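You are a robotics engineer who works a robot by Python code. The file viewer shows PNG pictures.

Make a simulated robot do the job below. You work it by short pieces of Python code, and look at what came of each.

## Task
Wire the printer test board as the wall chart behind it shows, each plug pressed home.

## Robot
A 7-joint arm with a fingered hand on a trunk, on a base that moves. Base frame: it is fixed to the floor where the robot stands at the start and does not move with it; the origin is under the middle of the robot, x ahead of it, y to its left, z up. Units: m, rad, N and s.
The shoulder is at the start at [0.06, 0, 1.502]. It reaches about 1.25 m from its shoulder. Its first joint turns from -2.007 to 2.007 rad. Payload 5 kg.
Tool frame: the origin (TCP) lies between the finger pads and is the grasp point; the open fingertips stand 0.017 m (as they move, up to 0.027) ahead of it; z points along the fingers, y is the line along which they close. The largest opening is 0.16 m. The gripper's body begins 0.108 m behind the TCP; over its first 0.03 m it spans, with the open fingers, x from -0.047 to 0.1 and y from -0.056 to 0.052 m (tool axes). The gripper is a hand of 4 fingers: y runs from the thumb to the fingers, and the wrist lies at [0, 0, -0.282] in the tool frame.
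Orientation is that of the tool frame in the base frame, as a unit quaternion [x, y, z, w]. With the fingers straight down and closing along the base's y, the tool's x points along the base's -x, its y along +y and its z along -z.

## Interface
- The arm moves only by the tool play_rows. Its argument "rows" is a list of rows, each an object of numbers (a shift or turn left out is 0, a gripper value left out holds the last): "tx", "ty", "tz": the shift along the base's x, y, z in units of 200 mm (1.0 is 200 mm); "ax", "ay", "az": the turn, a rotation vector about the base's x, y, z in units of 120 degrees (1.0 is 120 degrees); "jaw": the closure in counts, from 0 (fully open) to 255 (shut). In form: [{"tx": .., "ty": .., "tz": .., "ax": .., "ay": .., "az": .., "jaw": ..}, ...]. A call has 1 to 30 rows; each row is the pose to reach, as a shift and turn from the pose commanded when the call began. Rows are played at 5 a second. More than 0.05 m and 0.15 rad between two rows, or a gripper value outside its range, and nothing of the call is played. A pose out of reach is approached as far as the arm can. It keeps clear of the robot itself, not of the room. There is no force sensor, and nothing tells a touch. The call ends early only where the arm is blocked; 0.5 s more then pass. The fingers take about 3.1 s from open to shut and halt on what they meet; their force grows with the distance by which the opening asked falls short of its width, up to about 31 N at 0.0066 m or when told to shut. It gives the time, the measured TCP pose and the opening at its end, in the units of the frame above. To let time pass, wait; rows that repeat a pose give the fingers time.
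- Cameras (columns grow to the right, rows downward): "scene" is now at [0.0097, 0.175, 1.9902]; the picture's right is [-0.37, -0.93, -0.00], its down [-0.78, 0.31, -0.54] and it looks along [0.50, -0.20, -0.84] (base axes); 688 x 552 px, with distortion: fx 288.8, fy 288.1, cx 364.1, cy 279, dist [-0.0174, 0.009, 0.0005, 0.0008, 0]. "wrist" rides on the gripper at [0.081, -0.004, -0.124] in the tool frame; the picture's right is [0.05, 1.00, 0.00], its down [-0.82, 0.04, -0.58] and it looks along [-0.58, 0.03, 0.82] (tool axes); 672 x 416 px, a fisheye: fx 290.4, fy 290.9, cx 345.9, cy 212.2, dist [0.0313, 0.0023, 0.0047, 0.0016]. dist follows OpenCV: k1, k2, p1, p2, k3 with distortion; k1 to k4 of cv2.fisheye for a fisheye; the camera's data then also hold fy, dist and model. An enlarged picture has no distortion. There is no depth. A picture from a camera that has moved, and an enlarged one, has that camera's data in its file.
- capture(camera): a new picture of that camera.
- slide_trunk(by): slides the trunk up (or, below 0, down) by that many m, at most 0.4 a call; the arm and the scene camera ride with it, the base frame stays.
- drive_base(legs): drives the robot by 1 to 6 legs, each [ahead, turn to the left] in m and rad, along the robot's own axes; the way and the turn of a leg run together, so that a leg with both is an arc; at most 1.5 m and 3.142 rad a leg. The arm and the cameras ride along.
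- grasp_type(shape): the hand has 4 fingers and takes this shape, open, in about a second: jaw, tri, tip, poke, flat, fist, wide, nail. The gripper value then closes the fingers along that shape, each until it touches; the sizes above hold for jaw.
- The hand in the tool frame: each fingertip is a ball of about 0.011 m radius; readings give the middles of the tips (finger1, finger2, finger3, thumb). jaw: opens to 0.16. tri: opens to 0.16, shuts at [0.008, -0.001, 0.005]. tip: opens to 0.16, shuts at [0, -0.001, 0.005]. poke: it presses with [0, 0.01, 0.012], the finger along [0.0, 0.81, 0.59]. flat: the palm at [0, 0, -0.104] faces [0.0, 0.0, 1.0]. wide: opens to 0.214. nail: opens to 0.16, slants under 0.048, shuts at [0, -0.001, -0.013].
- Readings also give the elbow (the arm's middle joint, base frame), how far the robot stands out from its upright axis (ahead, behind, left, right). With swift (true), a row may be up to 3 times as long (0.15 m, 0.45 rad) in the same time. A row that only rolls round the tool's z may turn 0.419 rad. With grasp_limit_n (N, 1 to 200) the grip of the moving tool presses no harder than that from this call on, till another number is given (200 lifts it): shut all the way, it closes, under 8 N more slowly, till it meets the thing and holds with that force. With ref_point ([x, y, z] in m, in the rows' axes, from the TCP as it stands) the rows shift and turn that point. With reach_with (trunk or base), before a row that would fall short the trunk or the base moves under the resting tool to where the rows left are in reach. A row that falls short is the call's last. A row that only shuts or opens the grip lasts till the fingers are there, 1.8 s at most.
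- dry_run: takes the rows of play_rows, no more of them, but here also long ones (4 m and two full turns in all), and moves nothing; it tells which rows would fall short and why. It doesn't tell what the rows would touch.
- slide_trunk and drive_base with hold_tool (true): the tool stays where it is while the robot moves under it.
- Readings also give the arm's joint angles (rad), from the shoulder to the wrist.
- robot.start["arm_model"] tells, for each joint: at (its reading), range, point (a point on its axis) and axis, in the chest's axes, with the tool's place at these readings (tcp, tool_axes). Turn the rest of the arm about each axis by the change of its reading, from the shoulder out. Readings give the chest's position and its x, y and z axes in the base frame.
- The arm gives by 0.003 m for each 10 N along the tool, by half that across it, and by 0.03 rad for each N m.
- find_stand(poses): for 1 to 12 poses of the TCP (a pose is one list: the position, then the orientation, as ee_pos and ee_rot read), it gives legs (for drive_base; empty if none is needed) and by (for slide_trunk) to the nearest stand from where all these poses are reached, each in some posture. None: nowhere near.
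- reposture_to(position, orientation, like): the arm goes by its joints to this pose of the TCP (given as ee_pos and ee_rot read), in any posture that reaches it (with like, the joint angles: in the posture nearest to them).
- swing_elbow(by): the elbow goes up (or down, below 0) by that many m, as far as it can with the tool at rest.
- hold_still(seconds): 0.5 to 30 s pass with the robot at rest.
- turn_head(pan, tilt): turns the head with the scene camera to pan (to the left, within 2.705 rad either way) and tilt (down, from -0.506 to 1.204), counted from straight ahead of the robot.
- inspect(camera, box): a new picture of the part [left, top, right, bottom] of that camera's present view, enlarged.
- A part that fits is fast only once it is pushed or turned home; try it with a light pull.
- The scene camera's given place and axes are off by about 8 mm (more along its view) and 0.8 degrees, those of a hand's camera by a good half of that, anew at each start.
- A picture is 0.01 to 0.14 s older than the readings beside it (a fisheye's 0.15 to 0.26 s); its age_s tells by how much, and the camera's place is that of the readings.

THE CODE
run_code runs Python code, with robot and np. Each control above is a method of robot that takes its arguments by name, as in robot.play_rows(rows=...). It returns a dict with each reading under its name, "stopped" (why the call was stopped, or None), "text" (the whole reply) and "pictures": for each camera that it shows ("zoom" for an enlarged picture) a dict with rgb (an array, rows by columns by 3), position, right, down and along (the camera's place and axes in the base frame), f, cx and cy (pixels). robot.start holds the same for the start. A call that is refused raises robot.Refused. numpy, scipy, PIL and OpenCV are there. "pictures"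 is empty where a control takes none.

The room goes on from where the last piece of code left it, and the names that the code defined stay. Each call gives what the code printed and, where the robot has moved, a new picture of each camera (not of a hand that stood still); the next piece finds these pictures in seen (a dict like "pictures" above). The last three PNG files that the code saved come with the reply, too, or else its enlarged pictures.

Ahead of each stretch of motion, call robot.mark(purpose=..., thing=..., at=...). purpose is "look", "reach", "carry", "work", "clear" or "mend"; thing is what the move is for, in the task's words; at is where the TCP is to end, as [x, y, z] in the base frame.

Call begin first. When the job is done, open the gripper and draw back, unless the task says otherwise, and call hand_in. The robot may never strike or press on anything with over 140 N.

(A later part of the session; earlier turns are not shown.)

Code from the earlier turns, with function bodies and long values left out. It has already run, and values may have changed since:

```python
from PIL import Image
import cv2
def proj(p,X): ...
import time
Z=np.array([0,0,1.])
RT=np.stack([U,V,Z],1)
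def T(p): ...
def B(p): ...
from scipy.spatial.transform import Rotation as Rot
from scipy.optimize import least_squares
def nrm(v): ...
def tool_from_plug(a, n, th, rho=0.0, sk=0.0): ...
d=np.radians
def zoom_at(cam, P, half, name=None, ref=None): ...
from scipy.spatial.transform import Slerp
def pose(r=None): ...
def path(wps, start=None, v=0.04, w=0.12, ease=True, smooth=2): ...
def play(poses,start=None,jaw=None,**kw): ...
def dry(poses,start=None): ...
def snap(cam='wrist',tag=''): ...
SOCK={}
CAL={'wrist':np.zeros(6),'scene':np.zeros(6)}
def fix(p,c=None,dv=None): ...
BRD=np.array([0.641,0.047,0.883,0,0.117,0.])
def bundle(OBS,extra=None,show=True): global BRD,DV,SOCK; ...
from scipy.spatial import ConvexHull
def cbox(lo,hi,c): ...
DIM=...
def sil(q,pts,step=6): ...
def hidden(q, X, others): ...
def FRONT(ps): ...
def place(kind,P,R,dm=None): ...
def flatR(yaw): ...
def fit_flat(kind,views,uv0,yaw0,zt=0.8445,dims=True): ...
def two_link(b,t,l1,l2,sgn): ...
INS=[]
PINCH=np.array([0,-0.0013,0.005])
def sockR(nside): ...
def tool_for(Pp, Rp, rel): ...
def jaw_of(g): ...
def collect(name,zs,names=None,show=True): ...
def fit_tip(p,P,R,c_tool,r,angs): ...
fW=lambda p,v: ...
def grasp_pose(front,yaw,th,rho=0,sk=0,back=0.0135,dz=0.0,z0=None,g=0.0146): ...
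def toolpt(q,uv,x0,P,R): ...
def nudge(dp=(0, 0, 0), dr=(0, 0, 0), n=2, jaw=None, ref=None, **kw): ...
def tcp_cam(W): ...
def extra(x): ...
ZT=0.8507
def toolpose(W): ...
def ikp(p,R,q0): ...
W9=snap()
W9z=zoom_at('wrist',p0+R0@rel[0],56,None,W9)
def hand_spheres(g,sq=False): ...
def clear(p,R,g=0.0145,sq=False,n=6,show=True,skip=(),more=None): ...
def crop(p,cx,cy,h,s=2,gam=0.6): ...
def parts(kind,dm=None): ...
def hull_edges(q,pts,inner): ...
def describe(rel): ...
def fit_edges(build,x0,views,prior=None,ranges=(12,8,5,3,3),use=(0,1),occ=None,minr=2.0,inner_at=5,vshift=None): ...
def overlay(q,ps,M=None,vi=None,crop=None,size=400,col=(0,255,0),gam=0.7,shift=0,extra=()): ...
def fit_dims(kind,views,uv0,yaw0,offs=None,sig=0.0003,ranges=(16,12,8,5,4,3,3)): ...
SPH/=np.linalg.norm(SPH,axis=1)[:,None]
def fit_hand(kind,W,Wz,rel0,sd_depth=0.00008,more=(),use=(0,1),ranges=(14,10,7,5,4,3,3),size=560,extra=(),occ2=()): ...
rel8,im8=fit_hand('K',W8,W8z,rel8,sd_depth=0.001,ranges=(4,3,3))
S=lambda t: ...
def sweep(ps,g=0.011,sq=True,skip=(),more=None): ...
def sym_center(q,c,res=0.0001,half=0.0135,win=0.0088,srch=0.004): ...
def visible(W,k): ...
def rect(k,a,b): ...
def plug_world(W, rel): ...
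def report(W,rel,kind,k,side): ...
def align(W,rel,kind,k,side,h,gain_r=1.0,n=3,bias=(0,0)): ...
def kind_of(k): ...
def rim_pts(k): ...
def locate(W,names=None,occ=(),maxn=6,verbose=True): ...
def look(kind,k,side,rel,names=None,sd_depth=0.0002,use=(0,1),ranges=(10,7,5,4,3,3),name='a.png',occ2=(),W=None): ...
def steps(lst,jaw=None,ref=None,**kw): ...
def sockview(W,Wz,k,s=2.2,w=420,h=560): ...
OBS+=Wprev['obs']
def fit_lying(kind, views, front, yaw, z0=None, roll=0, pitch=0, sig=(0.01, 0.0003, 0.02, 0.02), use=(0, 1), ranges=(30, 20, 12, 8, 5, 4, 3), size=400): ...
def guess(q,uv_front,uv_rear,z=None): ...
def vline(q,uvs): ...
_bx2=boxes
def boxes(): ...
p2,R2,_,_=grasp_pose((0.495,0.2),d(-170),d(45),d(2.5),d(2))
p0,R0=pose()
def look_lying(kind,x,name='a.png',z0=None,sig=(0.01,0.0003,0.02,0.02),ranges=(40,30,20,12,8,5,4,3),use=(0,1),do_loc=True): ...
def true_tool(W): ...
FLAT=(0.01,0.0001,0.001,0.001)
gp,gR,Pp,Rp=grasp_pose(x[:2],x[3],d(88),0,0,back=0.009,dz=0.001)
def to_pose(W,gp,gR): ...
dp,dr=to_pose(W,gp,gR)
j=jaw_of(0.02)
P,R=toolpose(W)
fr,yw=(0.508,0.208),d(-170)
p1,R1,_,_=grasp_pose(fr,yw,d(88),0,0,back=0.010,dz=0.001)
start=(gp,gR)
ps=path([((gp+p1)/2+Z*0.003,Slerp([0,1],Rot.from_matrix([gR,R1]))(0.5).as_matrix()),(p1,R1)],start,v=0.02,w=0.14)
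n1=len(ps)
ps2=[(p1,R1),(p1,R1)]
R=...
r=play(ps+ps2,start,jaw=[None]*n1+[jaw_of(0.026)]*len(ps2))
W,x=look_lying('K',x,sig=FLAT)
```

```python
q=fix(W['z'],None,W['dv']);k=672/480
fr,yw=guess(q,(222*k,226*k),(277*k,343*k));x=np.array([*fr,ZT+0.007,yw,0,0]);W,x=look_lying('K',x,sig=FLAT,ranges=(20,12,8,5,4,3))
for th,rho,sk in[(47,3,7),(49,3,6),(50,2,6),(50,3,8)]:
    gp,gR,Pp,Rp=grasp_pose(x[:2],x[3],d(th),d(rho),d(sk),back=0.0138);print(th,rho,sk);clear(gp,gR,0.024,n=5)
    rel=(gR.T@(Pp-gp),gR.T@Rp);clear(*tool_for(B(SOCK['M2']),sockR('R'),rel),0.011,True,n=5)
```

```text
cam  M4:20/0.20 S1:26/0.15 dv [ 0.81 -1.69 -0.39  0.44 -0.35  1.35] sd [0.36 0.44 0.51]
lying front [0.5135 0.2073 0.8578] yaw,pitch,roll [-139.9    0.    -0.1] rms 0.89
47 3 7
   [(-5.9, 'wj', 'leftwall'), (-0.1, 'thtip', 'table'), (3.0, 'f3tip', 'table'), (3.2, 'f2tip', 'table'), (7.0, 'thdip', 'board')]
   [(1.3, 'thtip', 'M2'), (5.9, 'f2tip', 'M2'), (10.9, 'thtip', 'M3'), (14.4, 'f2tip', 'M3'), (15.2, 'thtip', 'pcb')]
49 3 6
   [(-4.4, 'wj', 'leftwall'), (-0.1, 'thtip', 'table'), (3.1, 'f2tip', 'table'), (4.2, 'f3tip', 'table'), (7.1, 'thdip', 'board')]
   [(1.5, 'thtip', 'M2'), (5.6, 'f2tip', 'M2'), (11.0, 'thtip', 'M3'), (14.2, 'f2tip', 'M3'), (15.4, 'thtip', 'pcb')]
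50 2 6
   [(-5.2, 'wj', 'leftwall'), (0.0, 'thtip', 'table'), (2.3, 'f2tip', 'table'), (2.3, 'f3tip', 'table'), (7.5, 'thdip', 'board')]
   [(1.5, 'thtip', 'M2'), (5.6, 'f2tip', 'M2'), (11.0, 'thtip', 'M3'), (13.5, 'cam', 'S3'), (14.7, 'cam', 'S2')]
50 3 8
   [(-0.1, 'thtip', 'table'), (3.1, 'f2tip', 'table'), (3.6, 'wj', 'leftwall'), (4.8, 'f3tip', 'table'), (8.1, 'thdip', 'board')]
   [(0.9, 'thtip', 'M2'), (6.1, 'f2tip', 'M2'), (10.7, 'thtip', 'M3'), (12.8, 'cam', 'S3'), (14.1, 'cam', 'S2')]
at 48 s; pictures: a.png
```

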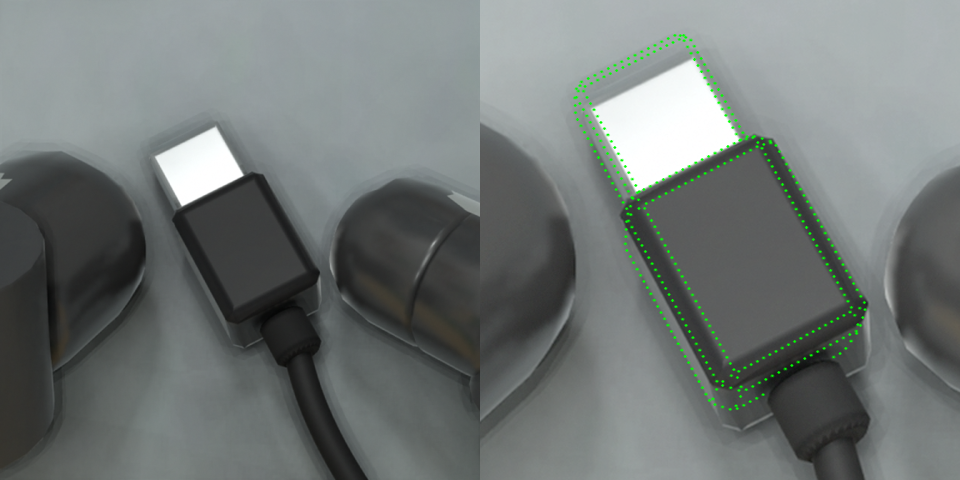

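```python
def lyR(x): return flatR(x[3])@Rot.from_rotvec([0,x[4],0]).as_matrix()@Rot.from_rotvec([x[5],0,0]).as_matrix()
def lying_pose(kind,x,z0):
    R=lyR(x);low=min((p@R.T)[:,2].min() for p in parts(kind)[:2]);return B([x[0],x[1],z0-low+x[2]]),R
def fit_lying(kind,views,x0,z0=None,sig=(0.01,0.00005,0.03,0.02),use=(0,1),ranges=(20,12,8,5,4,3,3),size=480,occ=None):
    # x: u,v,lift,yaw,pitch(tip down +),roll
    z0=ZT if z0 is None else z0; x0=np.array(x0,float)
    x,sd,M,rms=fit_edges(lambda x:place(kind,*lying_pose(kind,x,z0)),x0,views,prior=lambda x:np.r_[(x-x0)[:2]/sig[0],x[2]/sig[1],(x-x0)[4]/sig[2],(x-x0)[5]/sig[3]],use=use,ranges=ranges,occ=occ)
    PR=lying_pose(kind,x,z0)
    return x,PR,rms,M
def fit_multi(kind,views,x0,z0=None,pitches=(0,6,12),rolls=(0,),dy=(0,),size=480,**kw):
    res=[]
    for pt in pitches:
        for rl in rolls:
            for y in dy:
                x=np.array(x0,float);x[2]=0;x[4]=d(pt);x[5]=d(rl);x[3]+=d(y);x[:2]-=T(flatR(x[3])[:,0])[:2]*0.007*np.sin(x[4])
                x,PR,rms,M=fit_lying(kind,views,x,z0,**kw)
                ps=place(kind,*PR);score=0
                for vi,pi,I,J,t,tg,n,w in M:
                    e=((proj(views[vi],ps[pi][I]*(1-t)+ps[pi][J]*t)-tg)*n).sum(1);score+=(w*np.exp(-0.5*e**2)).sum()
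                res.append((score,x,PR,rms))
    res.sort(key=lambda a:-a[0]);print('scores',[(round(a[0]),np.round(np.degrees(a[1][3:])).tolist()) for a in res[:4]])
    sc,x,PR,rms=res[0];print('front',T(PR[0]),'yaw,pitch,roll',np.round(np.degrees(x[3:]),1),'lift',round(x[2]*1000,2))
    return x,PR,np.hstack([overlay(q,place(kind,*PR),size=size) for q in views])
x,PR,im=fit_multi('K',[fix(W['z'],None,W['dv'])],[*fr,0,yw,0,0]);Image.fromarray(im).save('a.png')
```

```text
scores [(197, [-143.0, 19.0, -3.0]), (195, [-143.0, 19.0, -3.0]), (194, [-143.0, 18.0, -3.0])]
front [0.5151 0.2085 0.8584] yaw,pitch,roll [-143.1   19.    -3.4] lift 0.0
at 48 s; pictures: a.png
```

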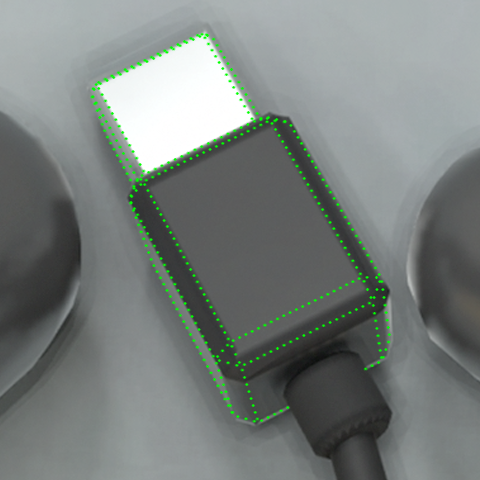

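```python
def edge_score(q,ps,use=(0,1),occ=None,cache={}):
    key=id(q['rgb'])
    if cache.get('k')!=key:
        f=np.sqrt(cv2.GaussianBlur(q['rgb'].astype(np.float32),(0,0),1.2)+8)*16
        cache.update(k=key,gx=cv2.Sobel(f,cv2.CV_32F,1,0)/4,gy=cv2.Sobel(f,cv2.CV_32F,0,1)/4,keep=q['rgb'])
    tot=0;fr=FRONT(ps)
    for pi in use:
        uv=proj(q,ps[pi]);E=hull_edges(q,ps[pi],len(ps[pi])==24);I=[];J=[];t=[];G=[]
        for g,(i,j,_) in enumerate(E):
            n=int(np.linalg.norm(uv[j]-uv[i])//4)
            I+=[i]*n;J+=[j]*n;t+=list((np.arange(n)+0.5)/max(n,1));G+=[g]*n
        if not I: continue
        t=np.array(t)[:,None];X=ps[pi][I]*(1-t)+ps[pi][J]*t;c=proj(q,X);e=uv[J]-uv[I];e/=np.linalg.norm(e,axis=1)[:,None]
        ok=~hidden(q,X,[p for k,p in enumerate(ps) if k!=pi])
        if pi==1: ok&=(X-fr[0])@fr[1]>0.002
        for oc in (occ or []):
            eq=ConvexHull(proj(q,oc)).equations; ok&=~((c@eq[:,:2].T+eq[:,2]).max(1)<0)
        mx=c[:,0].astype(np.float32)[None];my=c[:,1].astype(np.float32)[None]
        gn=cv2.remap(cache['gx'],mx,my,cv2.INTER_LINEAR)[0]*e[:,1:2]-cv2.remap(cache['gy'],mx,my,cv2.INTER_LINEAR)[0]*e[:,0:1]
        tot+=np.log1p(np.linalg.norm(gn,axis=1)/3)[ok].sum()
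    return tot
def fit_multi(kind,views,x0,z0=None,n=14,spread=(0.0008,3,7,3),size=480,seed=0,occ=None,use=(0,1),**kw):
    rs=np.random.RandomState(seed);res=[];best=np.array(x0,float)
    for i in range(n):
        x=np.array(best if i>n//2 else x0,float);x[2]=0;sc=0 if i==0 else (0.6 if i>n//2 else 1)
        x[:2]+=rs.randn(2)*spread[0]*sc;x[3:]+=d(np.array(spread[1:]))*rs.randn(3)*sc
        try: x,PR,rms,M=fit_lying(kind,views,x,z0,ranges=(20,12,8,5,4,3) if i%2==0 else (7,5,4,3),occ=occ,use=use,**kw)
        except Exception as ex: continue
        res.append((sum(edge_score(q,place(kind,*PR),use,occ) for q in views),x,PR,rms));res.sort(key=lambda a:-a[0]);best=res[0][1]
    print('scores',[(round(a[0]),np.round(np.degrees(a[1][3:])).tolist()) for a in res[:4]])
    sc,x,PR,rms=res[0];print('front',T(PR[0]),'yaw,pitch,roll',np.round(np.degrees(x[3:]),1),'lift',round(x[2]*1000,2))
    return x,PR,np.hstack([overlay(q,place(kind,*PR),size=size) for q in views])
t0=time.time();x0=x.copy();x0[4]=d(12);x0[5]=0
x,PR,im=fit_multi('K',[fix(W['z'],None,W['dv'])],x0);Image.fromarray(im).save('a.png');print(time.time()-t0)
def grasp_on(PR,th,rho=0,sk=0,back=0.014,dz=0.0,z0=None,g=0.0146,zmax=0.003):
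    # grasp for a plug in any lying pose; tips as low as the support allows but not under the plug's axis
    z0=ZT if z0 is None else z0; Pp,Rp=PR;a=Rp[:,0]
    n=max((Rp[:,2],-Rp[:,2],Rp[:,1],-Rp[:,1]),key=lambda v:v[2])
    R=tool_from_plug(a,n,th,rho,sk)
    tt=R@np.array([0,-g/2-0.0139,0.0042]);ff=R@np.array([0,g/2+0.0097,0.006]);f3=R@np.array([-0.03,0.123,-0.013])
    mid=(tt+ff)/2+R[:,1]*0.0011;p=Pp-a*back-mid
    lift=max(z0+0.0129-(p+tt)[2],z0+0.0107-(p+ff)[2],0)+dz
    p=p+n*lift/n[2]
    print('  pinch over axis mm %.1f, finger3 over table mm %.1f, hand elevation %.0f'%(lift/n[2]*1000,((p+f3)[2]-0.0107-ZT)*1000,np.degrees(np.arcsin(-R[2,2]))))
    return p,R
for th,rho,sk in[(42,0,5),(44,0,4),(44,-2,4)]:
    gp,gR=grasp_on(PR,d(th),d(rho),d(sk));clear(gp,gR,0.024,n=5)
```

```text
scores [(1086, [-143.0, 21.0, -4.0]), (1064, [-143.0, 19.0, -8.0]), (1063, [-143.0, 19.0, -8.0]), (1053, [-143.0, 19.0, -4.0])]
front [0.5151 0.2085 0.8588] yaw,pitch,roll [-143.5   21.    -3.8] lift 0.01
21.131174087524414
  pinch over axis mm 1.0, finger3 over table mm 17.2, hand elevation 62
   [(-0.2, 'thtip', 'table'), (4.7, 'f2tip', 'table'), (9.4, 'thdip', 'board'), (17.1, 'thpip', 'pcb'), (18.7, 'f3tip', 'table')]
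  pinch over axis mm 0.8, finger3 over table mm 17.5, hand elevation 64
   [(-0.2, 'thtip', 'table'), (4.4, 'f2tip', 'table'), (9.7, 'thdip', 'board'), (18.4, 'thpip', 'pcb'), (19.0, 'f3tip', 'table')]
  pinch over axis mm 0.1, finger3 over table mm 12.9, hand elevation 65
   [(-0.1, 'thtip', 'table'), (3.0, 'f2tip', 'table'), (10.2, 'thdip', 'board'), (14.3, 'f3tip', 'table'), (19.6, 'thm', 'pcb')]
at 48 s; pictures: a.png
```

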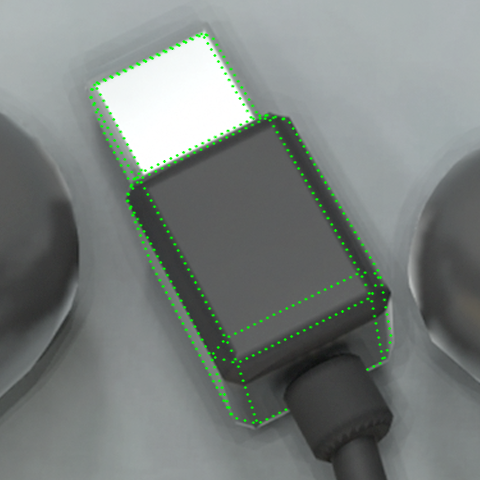

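```python
q=fix(W['z'],None,W['dv']);c=proj(q,PR[0]-PR[1][:,0]*0.006)
s_=2.5;A=np.array([[s_,0,400-s_*c[0]],[0,s_,420-s_*c[1]]]);im=(255*(cv2.warpAffine(q['rgb'],A,(800,840),flags=cv2.INTER_CUBIC)/255.)**0.6).astype(np.uint8);Image.fromarray(im).save('a.png');print(A)
s=snap('scene');sz=zoom_at('scene',PR[0],25,'b.png',s)
```

```text
[[   2.5       0.     -423.8034]
 [   0.        2.5    -416.0119]]
at 48 s; pictures: a.png, b.png
```

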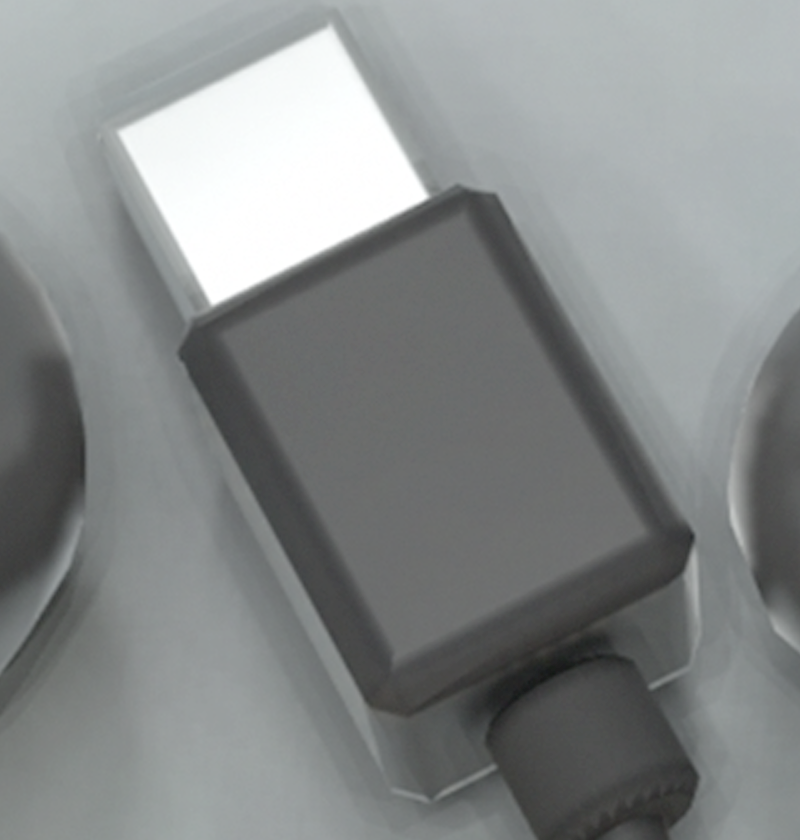

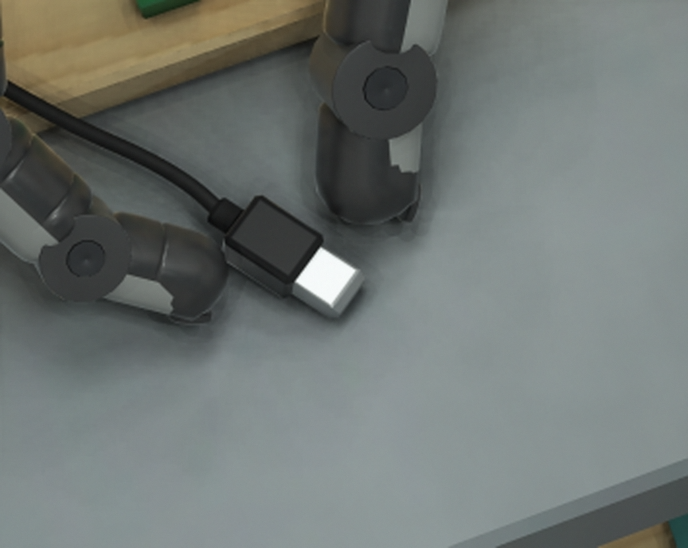

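```python
def keypts(kind):
    L,W_,H,bl,bw,bh,c,cb=DIM[kind];K={}
    for s,n in((1,'l'),(-1,'r')):
        K['top_rear_'+n]=(-L+c,s*(W_/2-c),H/2);K['top_front_'+n]=(-c,s*(W_/2-c),H/2)
        K['rear_top_'+n]=(-L,s*(W_/2-c),H/2-c);K['rear_bot_'+n]=(-L,s*(W_/2-c),-H/2+c)
        K['side_front_'+n]=(-c,s*W_/2,H/2-c);K['side_rear_'+n]=(-L+c,s*W_/2,H/2-c);K['tip_'+n]=(bl-cb,s*(bw/2-cb),bh/2)
    return K
def pnp(kind,q,picks,PR0,A=None):
    K=keypts(kind);X=np.array([K[k] for k in picks]);uv=np.array(list(picks.values()),float)
    if A is not None: uv=(uv-A[:,2])/A[0,0]
    g=lambda x:(PR0[0]+x[:3],PR0[1]@Rot.from_rotvec(x[3:]).as_matrix())
    s=least_squares(lambda x:(proj(q,g(x)[0]+X@g(x)[1].T)-uv).ravel(),np.zeros(6),x_scale=0.001,loss='soft_l1');print('res',np.round(s.fun,1));return g(s.x)
PR2=pnp('K',q,dict(top_rear_l=(393,668),top_rear_r=(652,535),rear_top_l=(408,715),rear_top_r=(683,574),rear_bot_l=(428,799),rear_bot_r=(693,667),top_front_l=(195,318),top_front_r=(460,186),side_front_l=(179,356),side_front_r=(497,196),side_rear_l=(369,705),side_rear_r=(694,535),tip_l=(118,130),tip_r=(331,23)),PR,A)
print(T(PR2[0]),np.degrees(Rot.from_matrix(RT.T@PR2[1]).as_euler('ZYX')),min(p[:,2].min() for p in place('K',*PR2))-ZT)
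Image.fromarray(overlay(q,place('K',*PR2),size=600)).save('a.png')
```

```text
res [-1.5 -0.   0.7 -1.4  1.6 -0.4 -3.2  1.6  7.4  0.2 -0.2  2.   5.   3.9  1.4  4.4  0.6  2.   1.9  0.3 -3.8 -2.3 -1.  -2.9 -3.5 -7.  -3.  -7.7]
[0.5157 0.2085 0.8627] [-142.6501   13.9149   -5.956 ] 0.004894587425022023
at 48 s; pictures: a.png
```

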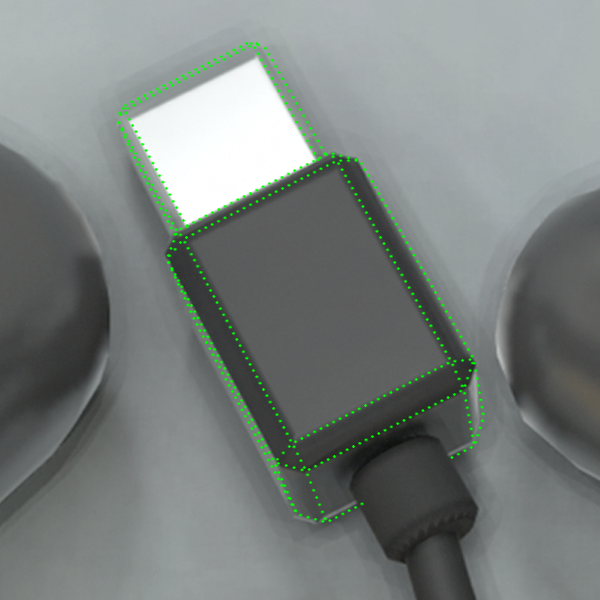

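```python
gp,gR,Pp,Rp=grasp_pose((0.5145,0.2080),d(-143),d(51),d(2),d(5),back=0.0135,dz=0.0008)
clear(gp,gR,0.024,n=5)
robot.mark(purpose='reach',thing='free plug of the X MOTOR lead',at=list(gp))
st=true_tool(W)
ps=path([(gp+Z*0.003,Slerp([0,1],Rot.from_matrix([st[1],gR]))(0.85).as_matrix()),(gp,gR)],st,v=0.01,w=0.12);sweep(ps,0.026,False)
r=play(ps+[ps[-1]],st)
W=snap();Wz=zoom_at('wrist',Pp-Rp[:,0]*0.005,56,None,W);locate(W);q=fix(Wz,None,W['dv'])
x,PR,im=fit_multi('K',[q],[0.5145,0.208,0,d(-143),d(5),0],n=8,size=600);Image.fromarray(im).save('a.png');print(T(true_tool(W)[0]-gp))
```

```text
[(0.8, 'thtip', 'table'), (2.9, 'wj', 'leftwall'), (3.1, 'f2tip', 'table'), (3.7, 'f3tip', 'table'), (7.8, 'thdip', 'board')]
  min clearance [((0.8, 'thtip', 'table'), 5), ((2.3, 'thtip', 'table'), 4), ((4.3, 'thtip', 'table'), 3)]
t 50.2 stop None uvz [0.528  0.2176 0.8704] gap 0.0259 q [0.016, 1.112, 0.689, 1.883, -0.628, 1.173, -1.044] elbow [0.61 0.02 1.44] chest z 1.2519
 err mm [ 0.4 -0.9  2. ] rot [-0.0147 -0.0013  0.0041]
cam  M2:25/0.07 M3:25/0.10 M4:23/0.26 S1:14/0.90 dv [ 0.73 -0.86  0.67 -0.78  1.2   1.  ] sd [0.23 0.37 0.38]
scores [(962, [-142.0, 20.0, -4.0]), (961, [-142.0, 20.0, -3.0]), (960, [-142.0, 20.0, -3.0]), (958, [-142.0, 20.0, -3.0])]
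front [0.5154 0.2088 0.8586] yaw,pitch,roll [-142.3   20.2   -4. ] lift -0.01
[-0.0012  0.0001  0.0024]
at 50 s; pictures: scene, wrist, a.png
```

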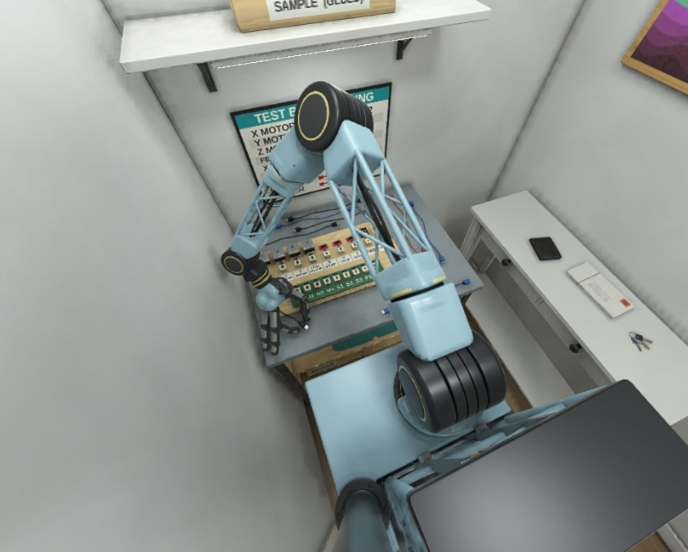

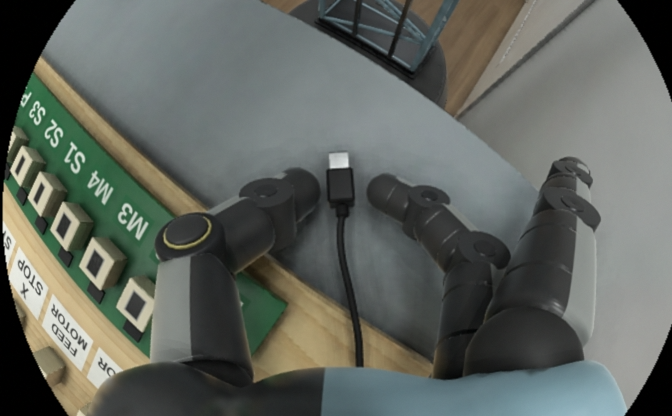

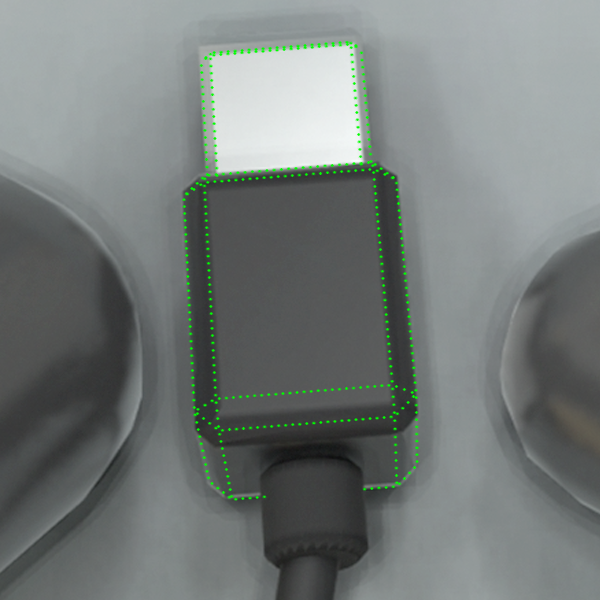

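```python
def scene_view(P,half=30,names=None,s=None):
    s=s or snap('scene');q=fix(s);names=names or [k for k in SOCK if k not in INS]
    zs=[zoom_at('scene',B([0.7,v,0.88]),45,None,q) for v in(0.19,0.05,-0.09)];obs=[]
    for k in names:
        for p in zs:
            o=sym_center(fix(p),SOCK[k])
            if o is not None and o[2]>0.85 and np.linalg.norm(o[1]-SOCK[k])<0.003: obs.append((k,p,o[0]));break
    def f(dv): return np.r_[np.ravel([(proj(fix(p,None,dv),B(SOCK[k]))-uv)/0.4 for k,p,uv in obs]),dv[:3]/0.0006,dv[3:]/0.001]
    dv=least_squares(f,np.zeros(6),x_scale=0.001,loss='soft_l1').x;print('scene',[o[0] for o in obs],np.round(dv*1000,2))
    return fix(zoom_at('scene',P,half,None,q),None,dv)
qs=scene_view(PR[0])
x,PR,im=fit_multi('K',[q],[0.515,0.2085,0,d(-142.3),d(8),0],n=8,size=600,sig=(0.01,0.005,0.03,0.02))
Image.fromarray(np.hstack([im,overlay(qs,place('K',*PR),size=600,crop=130)])).save('a.png')
```

```text
scene ['YM', 'ZM', 'FM', 'XS', 'YS', 'M2', 'M3', 'M4', 'S1', 'S2', 'S3'] [ 0.04 -0.1   0.19  0.01  0.22  0.41]
scores [(961, [-142.0, 20.0, -4.0]), (961, [-142.0, 20.0, -3.0]), (960, [-142.0, 20.0, -3.0]), (960, [-142.0, 20.0, -3.0])]
front [0.5154 0.2087 0.8584] yaw,pitch,roll [-142.3   20.3   -3.7] lift -0.2
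at 50 s; pictures: a.png
```

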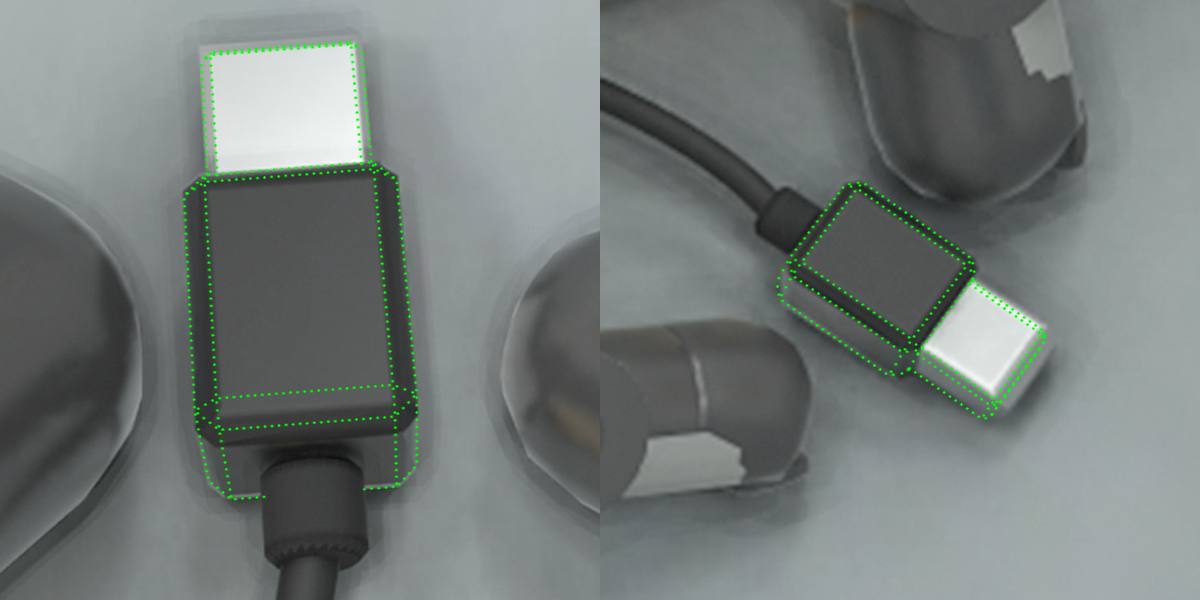

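```python
out=[]
for pt in(6,9,12,15):
    x0=np.array([0.5152,0.2087,0.0005,d(-142.3),d(pt),d(-2)])
    xx,PRx,rms,M=fit_lying('K',[q,qs],x0,sig=(0.01,0.005,0.0005,0.02),ranges=(10,7,5,4,3))
    xx,PRx,rms,M=fit_lying('K',[q,qs],xx,sig=(0.01,0.005,0.05,0.05),ranges=(4,3,3))
    sc=edge_score(q,place('K',*PRx));print(pt,round(sc),T(PRx[0]),np.round(np.degrees(xx[3:]),1),round(xx[2]*1000,2));out.append((sc,xx,PRx))
sc,x,PR=max(out[:3],key=lambda a:a[0])
Image.fromarray(np.hstack([overlay(q,place('K',*PR),size=600),overlay(qs,place('K',*PR),size=600,crop=130)])).save('a.png')
```

```text
6 813 [0.5151 0.2087 0.8585] [-141.4    6.1   -3.9] 0.51
9 852 [0.5157 0.2088 0.8591] [-142.     9.6   -2.6] 1.38
12 934 [0.515  0.2085 0.8593] [-141.9   12.7   -4.3] 1.54
15 962 [0.5152 0.2086 0.859 ] [-142.1   13.8   -3.1] 1.48
at 50 s; pictures: a.png
```

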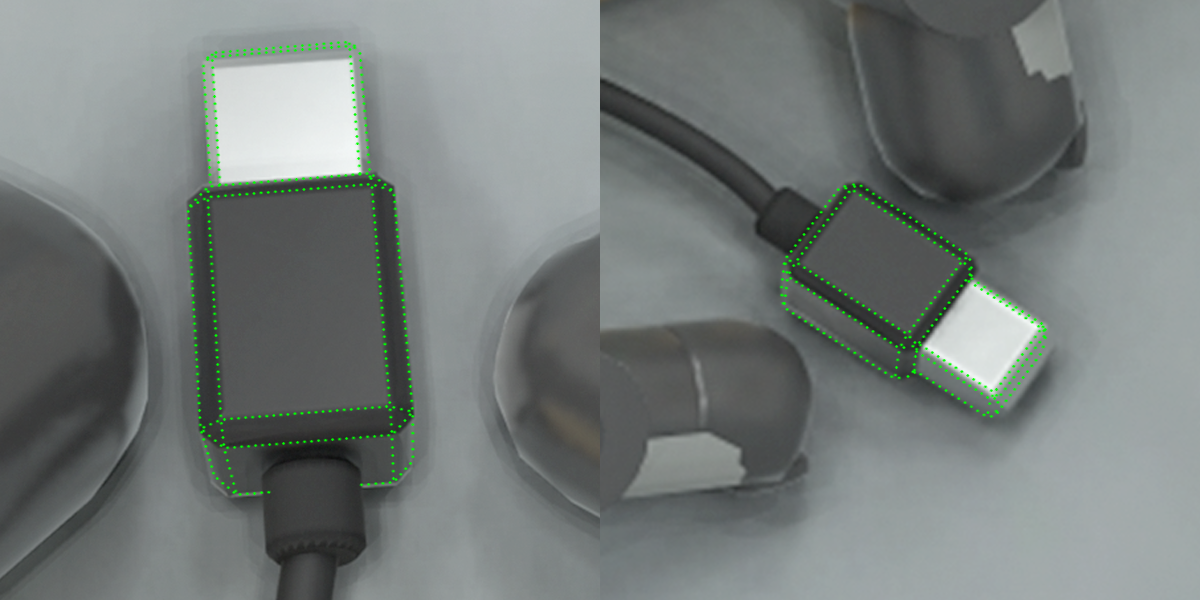

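```python
x,PR=out[3][1],out[3][2]
P,R=true_tool(W);rel=(R.T@(PR[0]-P),R.T@PR[1]);describe(rel)
rel=(rel[0]+np.array([0,(rel[1].T@(PINCH-rel[0]))[1]*rel[1][1,1]+(-0.0005),0]),rel[1]);describe(rel)
r=steps([(0,0,0.0015,255),(0,0,0.0015,255),(0,0,0.0015,255),(0,0,0.005,255),(0.002,-0.002,0.015,255),(0.005,-0.006,0.03,255),(0.007,-0.008,0.036,255)],grasp_limit_n=18)
print(r['fingertips'])
W=snap();P,R=toolpose(W);Wz=zoom_at('wrist',P+R@(rel[0]+rel[1][:,0]*0.002),56,None,W)
rel1,im=fit_hand('K',W,Wz,rel,ranges=(24,16,10,7,5,4,3,3));Image.fromarray(im).save('a.png')
```

```text
theta 37.0 rho -3.2 skew 6.0  pinch in plug mm [-13.3  -0.5   4.9] tip in tool [10.78 -4.08 27.44]
 theta 37.0 rho -3.2 skew 6.0  pinch in plug mm [-13.3  -0.5   4.9] tip in tool [10.78 -4.08 27.44]
t 52.1 stop None uvz [0.5339 0.2105 0.9031] gap 0.0121 q [0.059, 1.058, 0.726, 1.906, -0.609, 1.204, -1.068] elbow [0.6  0.   1.47] chest z 1.2529
[[0.0296, 0.1036, -0.0011], [-0.0001, 0.0131, 0.0059], [-0.0309, 0.105, -0.0004], [-0.0001, -0.0201, 0.004]]
d [  0.8   -1.31   0.51 -24.2   95.62  -7.35] depth 0.0 rms 0.75 n 207
 theta 31.5 rho -5.1 skew 5.2  pinch in plug mm [-14.2  -1.7   4.3] tip in tool [ 9.42 -4.88 28.92]
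at 52 s; pictures: scene, wrist, a.png
```

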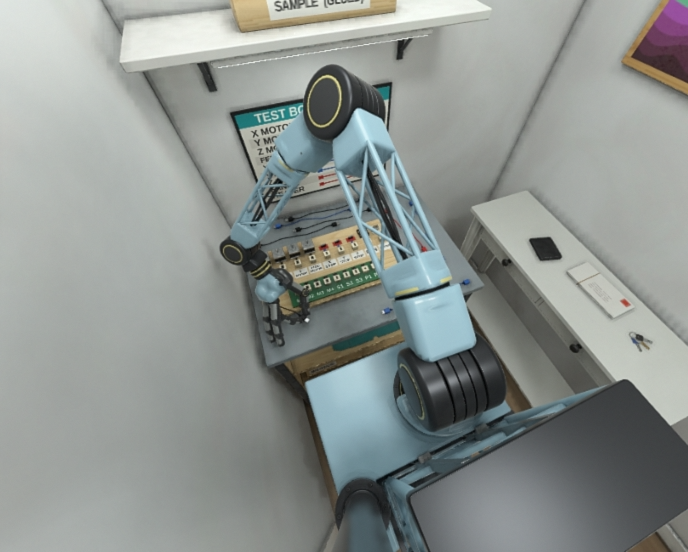

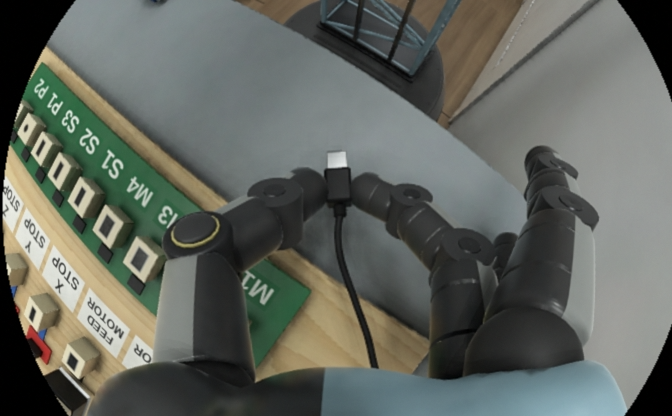

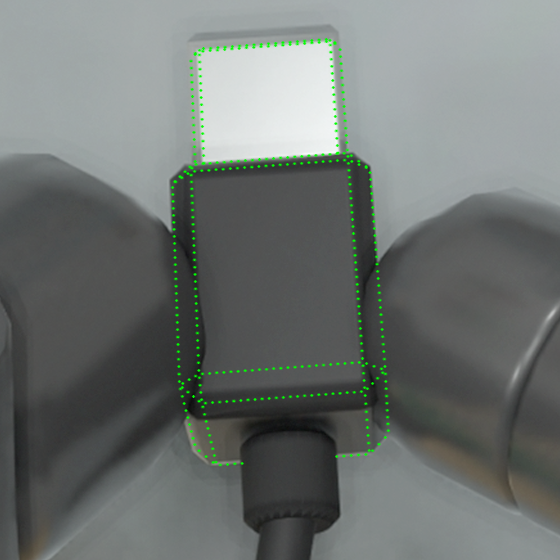

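```python
def edge_maps(q,dirs):
    f=np.sqrt(q['rgb'].astype(np.float32)+8)*16;out=[];H,W_=f.shape[:2];yy,xx=np.mgrid[0:H,0:W_].astype(np.float32)
    for e in dirs:
        n=np.array([e[1],-e[0]]);k=np.mgrid[-12:13,-12:13];t=k[1]*e[0]+k[0]*e[1];s=k[1]*n[0]+k[0]*n[1]
        ker=s*np.exp(-0.5*(s/1.1)**2-0.5*(t/4.5)**2);ker/=np.abs(ker).sum()/2
        g=np.linalg.norm(cv2.filter2D(f,-1,ker.astype(np.float32)),axis=2)
        a=cv2.remap(g,xx+np.float32(n[0]),yy+np.float32(n[1]),cv2.INTER_LINEAR);b=cv2.remap(g,xx-np.float32(n[0]),yy-np.float32(n[1]),cv2.INTER_LINEAR)
        out.append((np.tanh(np.maximum(g-1.2,0)/4)*((g>=a)&(g>=b))).astype(np.float32))
    return out
def search(kind,q,PR0,piv,occ=(),sig=(0.0012,0.0012,0.0003,0.05,0.09,0.04),use=(0,1),seed=0,zcut=None):
    # cross-entropy search; shifts along camera-ish axes (along plug, across, line of sight), turns about piv in plug axes
    P0,R0=PR0;ps=place(kind,P0,R0);fr=FRONT(ps);X=[];D=[]
    ea=nrm(proj(q,P0+R0[:,0]*0.005)-proj(q,P0));eb=nrm(proj(q,P0+R0[:,1]*0.005)-proj(q,P0));ec=nrm(proj(q,P0+R0[:,2]*0.005)-proj(q,P0))
    if abs(eb@ea)>abs(ec@ea) and np.linalg.norm(proj(q,P0+R0[:,2]*0.005)-proj(q,P0))>np.linalg.norm(proj(q,P0+R0[:,1]*0.005)-proj(q,P0)): eb=ec
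    dirs=[ea,eb]
    for pi in use:
        uv=proj(q,ps[pi])
        for i,j,si in hull_edges(q,ps[pi],len(ps[pi])==24):
            L=np.linalg.norm(uv[j]-uv[i]);n=int(L//5)
            if n<3: continue
            e=(uv[j]-uv[i])/L;k=int(np.argmax([abs(e@x) for x in dirs]))
            if abs(e@dirs[k])<0.96: continue
            t=((np.arange(n)+0.5)/n)[:,None];Xs=ps[pi][i]*(1-t)+ps[pi][j]*t;ok=~hidden(q,Xs,[p for m,p in enumerate(ps) if m!=pi])
            if pi==1: ok&=(Xs-fr[0])@fr[1]>0.002
            if zcut is not None: ok&=Xs[:,2]>zcut
            c=proj(q,Xs)
            for oc in occ: eq=ConvexHull(proj(q,oc)).equations; ok&=~((c@eq[:,:2].T+eq[:,2]).max(1)<0)
            X+=list(Xs[ok]);D+=[k]*int(ok.sum())
    X=np.array(X);D=np.array(D);E=edge_maps(q,dirs);los=nrm(piv-q['position']);e1=nrm(R0[:,0]-los*(los@R0[:,0]));Bs=np.stack([e1,np.cross(los,e1),los],1)
    maps={s:[cv2.GaussianBlur(m,(0,0),s)*s*2.5 for m in E] for s in(4,2.5,1.6,1.1)};sig=np.array(sig);rs=np.random.RandomState(seed)
    def score(xs,s):
        Rm=Rot.from_rotvec(xs[:,3:]@R0.T).as_matrix();Y=np.einsum('mij,nj->mni',Rm,X-piv)+piv+(xs[:,:3]@Bs.T)[:,None,:];uv=proj(q,Y).astype(np.float32);tot=0
        for k in(0,1):
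            if (D==k).any(): tot=tot+np.minimum(cv2.remap(maps[s][k],np.ascontiguousarray(uv[:,D==k,0]),np.ascontiguousarray(uv[:,D==k,1]),cv2.INTER_LINEAR),1.0).sum(1)
        return tot/len(X)-0.004*((xs/sig)**2).sum(1)
    xs=rs.randn(12000,6)*sig;sc=score(xs,2.5);pop=xs[np.argsort(-sc)[:60]]
    for s,f in((2.5,0.35),(2.5,0.2),(1.6,0.2),(1.6,0.12),(1.1,0.1),(1.1,0.06),(1.1,0.04),(1.1,0.02)):
        sg=np.minimum(sig,[0.0012,0.0012,0.002,0.06,0.08,0.05])
        c=pop[:,None,:]+rs.randn(len(pop),80,6)*sg*f;c[:,0]=pop;sc=score(c.reshape(-1,6),s).reshape(len(pop),80);b=sc.argmax(1);pop=c[np.arange(len(pop)),b];best=sc.max(1)
        o=np.argsort(-best)[:max(15,int(len(pop)*0.75))];pop=pop[o];best=best[o]
    x=pop[0];Rm=Rot.from_rotvec(R0@x[3:]).as_matrix()
    alt=[b for b,p in zip(best,pop) if np.abs(p-x)[3:].max()>0.04 or np.abs(p-x)[:2].max()>0.0006]
    print('search %.2f (next %s)'%(best[0],'%.2f'%alt[0] if alt else '-'),np.round(x*1000,1))
    return piv+Rm@(P0-piv)+Bs@x[:3],Rm@R0
def in_hand(kind,W,rel0,sig=(0.001,0.001,0.0003,0.04,0.07,0.03),use=(0,1),zcut=None,sd_depth=0.0002,Wz=None,size=672):
    P,R=toolpose(W);Wz=Wz or zoom_at('wrist',P+R@(rel0[0]+rel0[1][:,0]*0.002),56,None,W);W['z']=Wz;ft=np.array(W['rd']['fingertips'])
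    occ=[P+R@ft[3]+SPH*0.0140,P+R@ft[1]+SPH*0.012]
    Pp,Rp=search(kind,fix(Wz),(P+R@rel0[0],R@rel0[1]),P+R@PINCH,occ,sig,use,zcut=zcut)
    return fit_hand(kind,W,Wz,(R.T@(Pp-P),R.T@Rp),sd_depth=sd_depth,use=use,ranges=(3,2),size=size)
t0=time.time();rel1,im=in_hand('K',W,rel,sig=(0.0012,0.0012,0.001,0.05,0.09,0.04),size=560);print(time.time()-t0)
r9,im2=in_hand('K',W9,rel8,Wz=W9z,size=560)
Image.fromarray(np.hstack([im,im2])).save('a.png')
```

```text
search 0.59 (next -) [  0.3  -1.2   0.1 -25.1 -41.5 -10. ]
d [ 0.04 -0.04 -0.07  3.58 -0.3  -1.32] depth -0.08 rms 0.41 n 172
 theta 39.4 rho -4.2 skew 5.5  pinch in plug mm [-13.5  -1.8   4.7] tip in tool [11.85 -5.08 27.06]
5.914020299911499
search 0.70 (next -) [  0.1   0.8  -0.3  38.3 -20.3  20.9]
d [-0.01  0.05  0.03  2.11  1.43  2.35] depth 0.03 rms 0.37 n 204
 theta 36.5 rho 0.7 skew 3.8  pinch in plug mm [-12.5  -0.6   5.5] tip in tool [ 9.65 -3.56 27.34]
at 52 s; pictures: a.png
```

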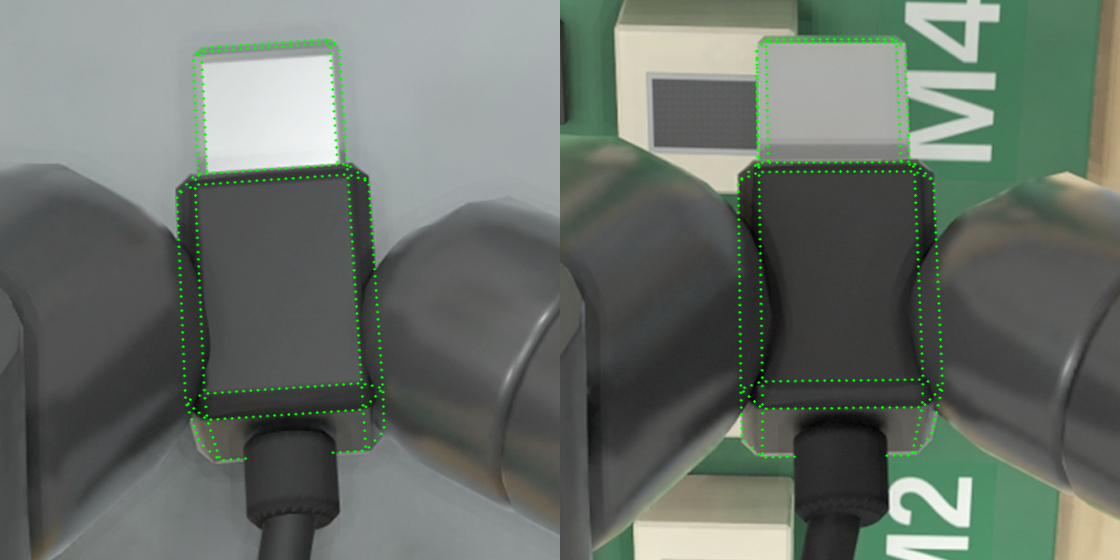

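```python
rel=rel1
def hover_pose(kind,k,side,rel,h=0.008): return tool_for(B(SOCK[k])+Z*(DIM[kind][3]+h),sockR(side),rel)
def mid(R0,R1,t): return Slerp([0,1],Rot.from_matrix([R0,R1]))(t).as_matrix()
tp,tR=hover_pose('K','M2','R',rel);p0,R0=pose()
ps=path([(B([0.565,0.165,0.955]),mid(R0,tR,0.35)),(B([0.62,0.15,0.96]),mid(R0,tR,0.8)),(tp+Z*0.012,tR),(tp,tR)],v=0.03,w=0.125);print(len(ps));sweep(ps);dry(ps)
clear(*hover_pose('K','M2','R',rel,-0.012),0.011,True)
robot.mark(purpose='carry',thing='X MOTOR lead plug to M2',at=list(tp))
r=play(ps+[ps[-1]])
def look(kind,k,side,rel,names=None,use=(0,1),inserted=False,W=None,sig=(0.0007,0.0007,0.0002,0.03,0.05,0.025),name='a.png',sd_depth=0.0002):
    W=W or snap();P,R=toolpose(W)
    rel2,im=in_hand(kind,W,rel,sig=sig,use=(0,) if inserted else use,sd_depth=sd_depth);Wz=W['z']
    ft=np.array(W['rd']['fingertips'])
    locate(W,names,occ=place(kind,P+R@rel2[0],R@rel2[1])[:2]+[P+R@ft[3]+SPH*0.0135,P+R@ft[1]+SPH*0.0115])
    report(W,rel2,kind,k,side)
    raw=(255*(Wz['rgb']/255.)**0.8).astype(np.uint8)
    for pt in proj(fix(Wz,None,W['dv']),rim_pts(k)[0]): cv2.circle(raw,tuple((pt*16).astype(int).tolist()),12,(255,0,0),-1,cv2.LINE_AA,4)
    Image.fromarray(np.hstack([raw[:,150:522],im[:,170:502]])).save(name)
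    return W,rel2
W,rel=look('K','M2','R',rel)
```

```text
15
  min clearance [((19.9, 'thtip', 'M2'), 14), ((23.0, 'wj', 'leftwall'), 0), ((29.3, 'thtip', 'M2'), 13)]
every row is in reach
fingertips at the last pose, as now bent (base frame): [[0.547, 0.034, 0.913], [0.643, 0.034, 0.919], [0.562, 0.078, 0.951], [0.674, 0.024, 0.918]]
   [(0.4, 'thtip', 'M2'), (5.8, 'f2tip', 'M2'), (9.7, 'thtip', 'M3'), (15.2, 'thtip', 'pcb'), (17.0, 'f2tip', 'M3'), (19.3, 'f2tip', 'pcb')]
t 55.8 stop None uvz [0.6374 0.1526 0.9203] gap 0.012 q [0.99, 1.304, 1.124, 2.222, -1.023, 0.475, -2.285] elbow [ 0.45 -0.38  1.37] chest z 1.2527
 err mm [-0.   1.  -4.3] rot [ 0.0047  0.0003 -0.0085]
search 0.59 (next -) [ -0.1   0.2  -0.   18.4   8.1 -14.2]
d [-0.07  0.    0.11 -2.74 -5.22  0.38] depth 0.14 rms 0.42 n 167
 theta 39.3 rho -3.3 skew 4.7  pinch in plug mm [-13.5  -1.6   4.9] tip in tool [11.73 -4.64 27.17]
cam  M4:21/0.13 M3:28/0.09 XS:24/0.02 M2:30/0.06 FM:24/0.09 dv [ 0.49  0.76  1.64 -1.12  1.    0.75] sd [0.19 0.15 0.12]
tip - socket mm [-1.23  0.45  5.1 ] front [-1.05  0.35 16.93] rot err deg [ 0.47  0.85 -1.33]
at 56 s; pictures: scene, wrist, a.png
```

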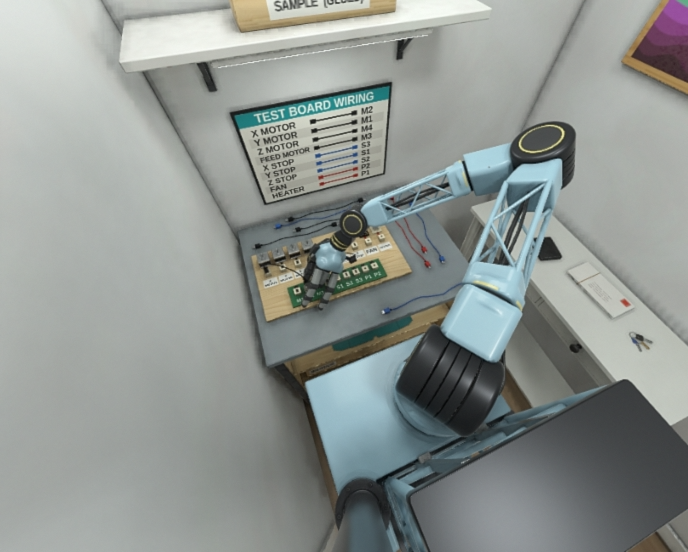

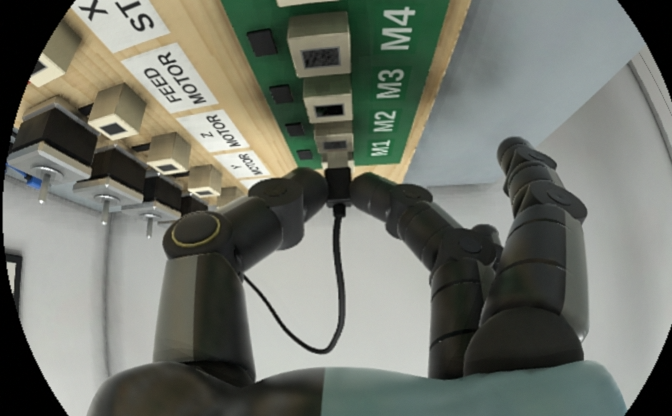

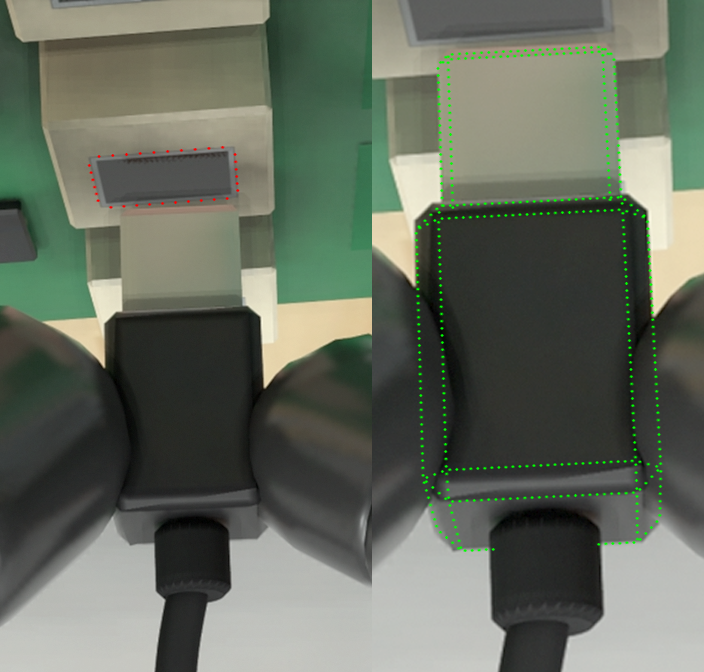

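```python
def enter(W,rel,kind,k,side,depth=0.005,gr=0.8,bias=(0,0)):
    e,er,tip=report(W,rel,kind,k,side);P,R=true_tool(W);a,b=bias[0]-e[0],bias[1]-e[1];rr=tuple(-er*gr);h=e[2]
    zs=[min(h,max(0.0025,h*0.55)),min(h,0.0018),-0.001,-depth*0.7,-depth]
    return steps([(a,b,z-h,*rr) for z in zs],ref=tip-P)
robot.mark(purpose='work',thing='press black plug into M2',at=list(tp-Z*0.02))
r=enter(W,rel,'K','M2','R')
W,rel2=look('K','M2','R',rel,inserted=True)
```

```text
tip - socket mm [-1.23  0.45  5.1 ] front [-1.05  0.35 16.93] rot err deg [ 0.47  0.85 -1.33]
t 57.4 stop None uvz [0.6383 0.1512 0.9127] gap 0.0124 q [0.981, 1.323, 1.119, 2.211, -1.07, 0.487, -2.272] elbow [ 0.46 -0.38  1.36] chest z 1.2528
search 0.73 (next -) [ -0.5   0.2  -0.1  21.9  10.3 -25. ]
d [-0.03  0.01  0.01 10.97 -1.32  2.29] depth 0.02 rms 0.41 n 117
 theta 38.9 rho -1.5 skew 3.4  pinch in plug mm [-12.9  -1.4   5. ] tip in tool [11.19 -3.99 26.97]
cam  M4:26/0.06 M3:29/0.08 XS:29/0.03 M2:10/0.11 FM:22/0.09 dv [-0.07 -0.48 -0.61 -2.19  1.19  1.83] sd [0.18 0.15 0.14]
tip - socket mm [ 0.56 -0.2  -3.47] front [ 0.83 -0.25  8.36] rot err deg [ 0.21  1.33 -2.24]
at 57 s; pictures: scene, wrist, a.png
```

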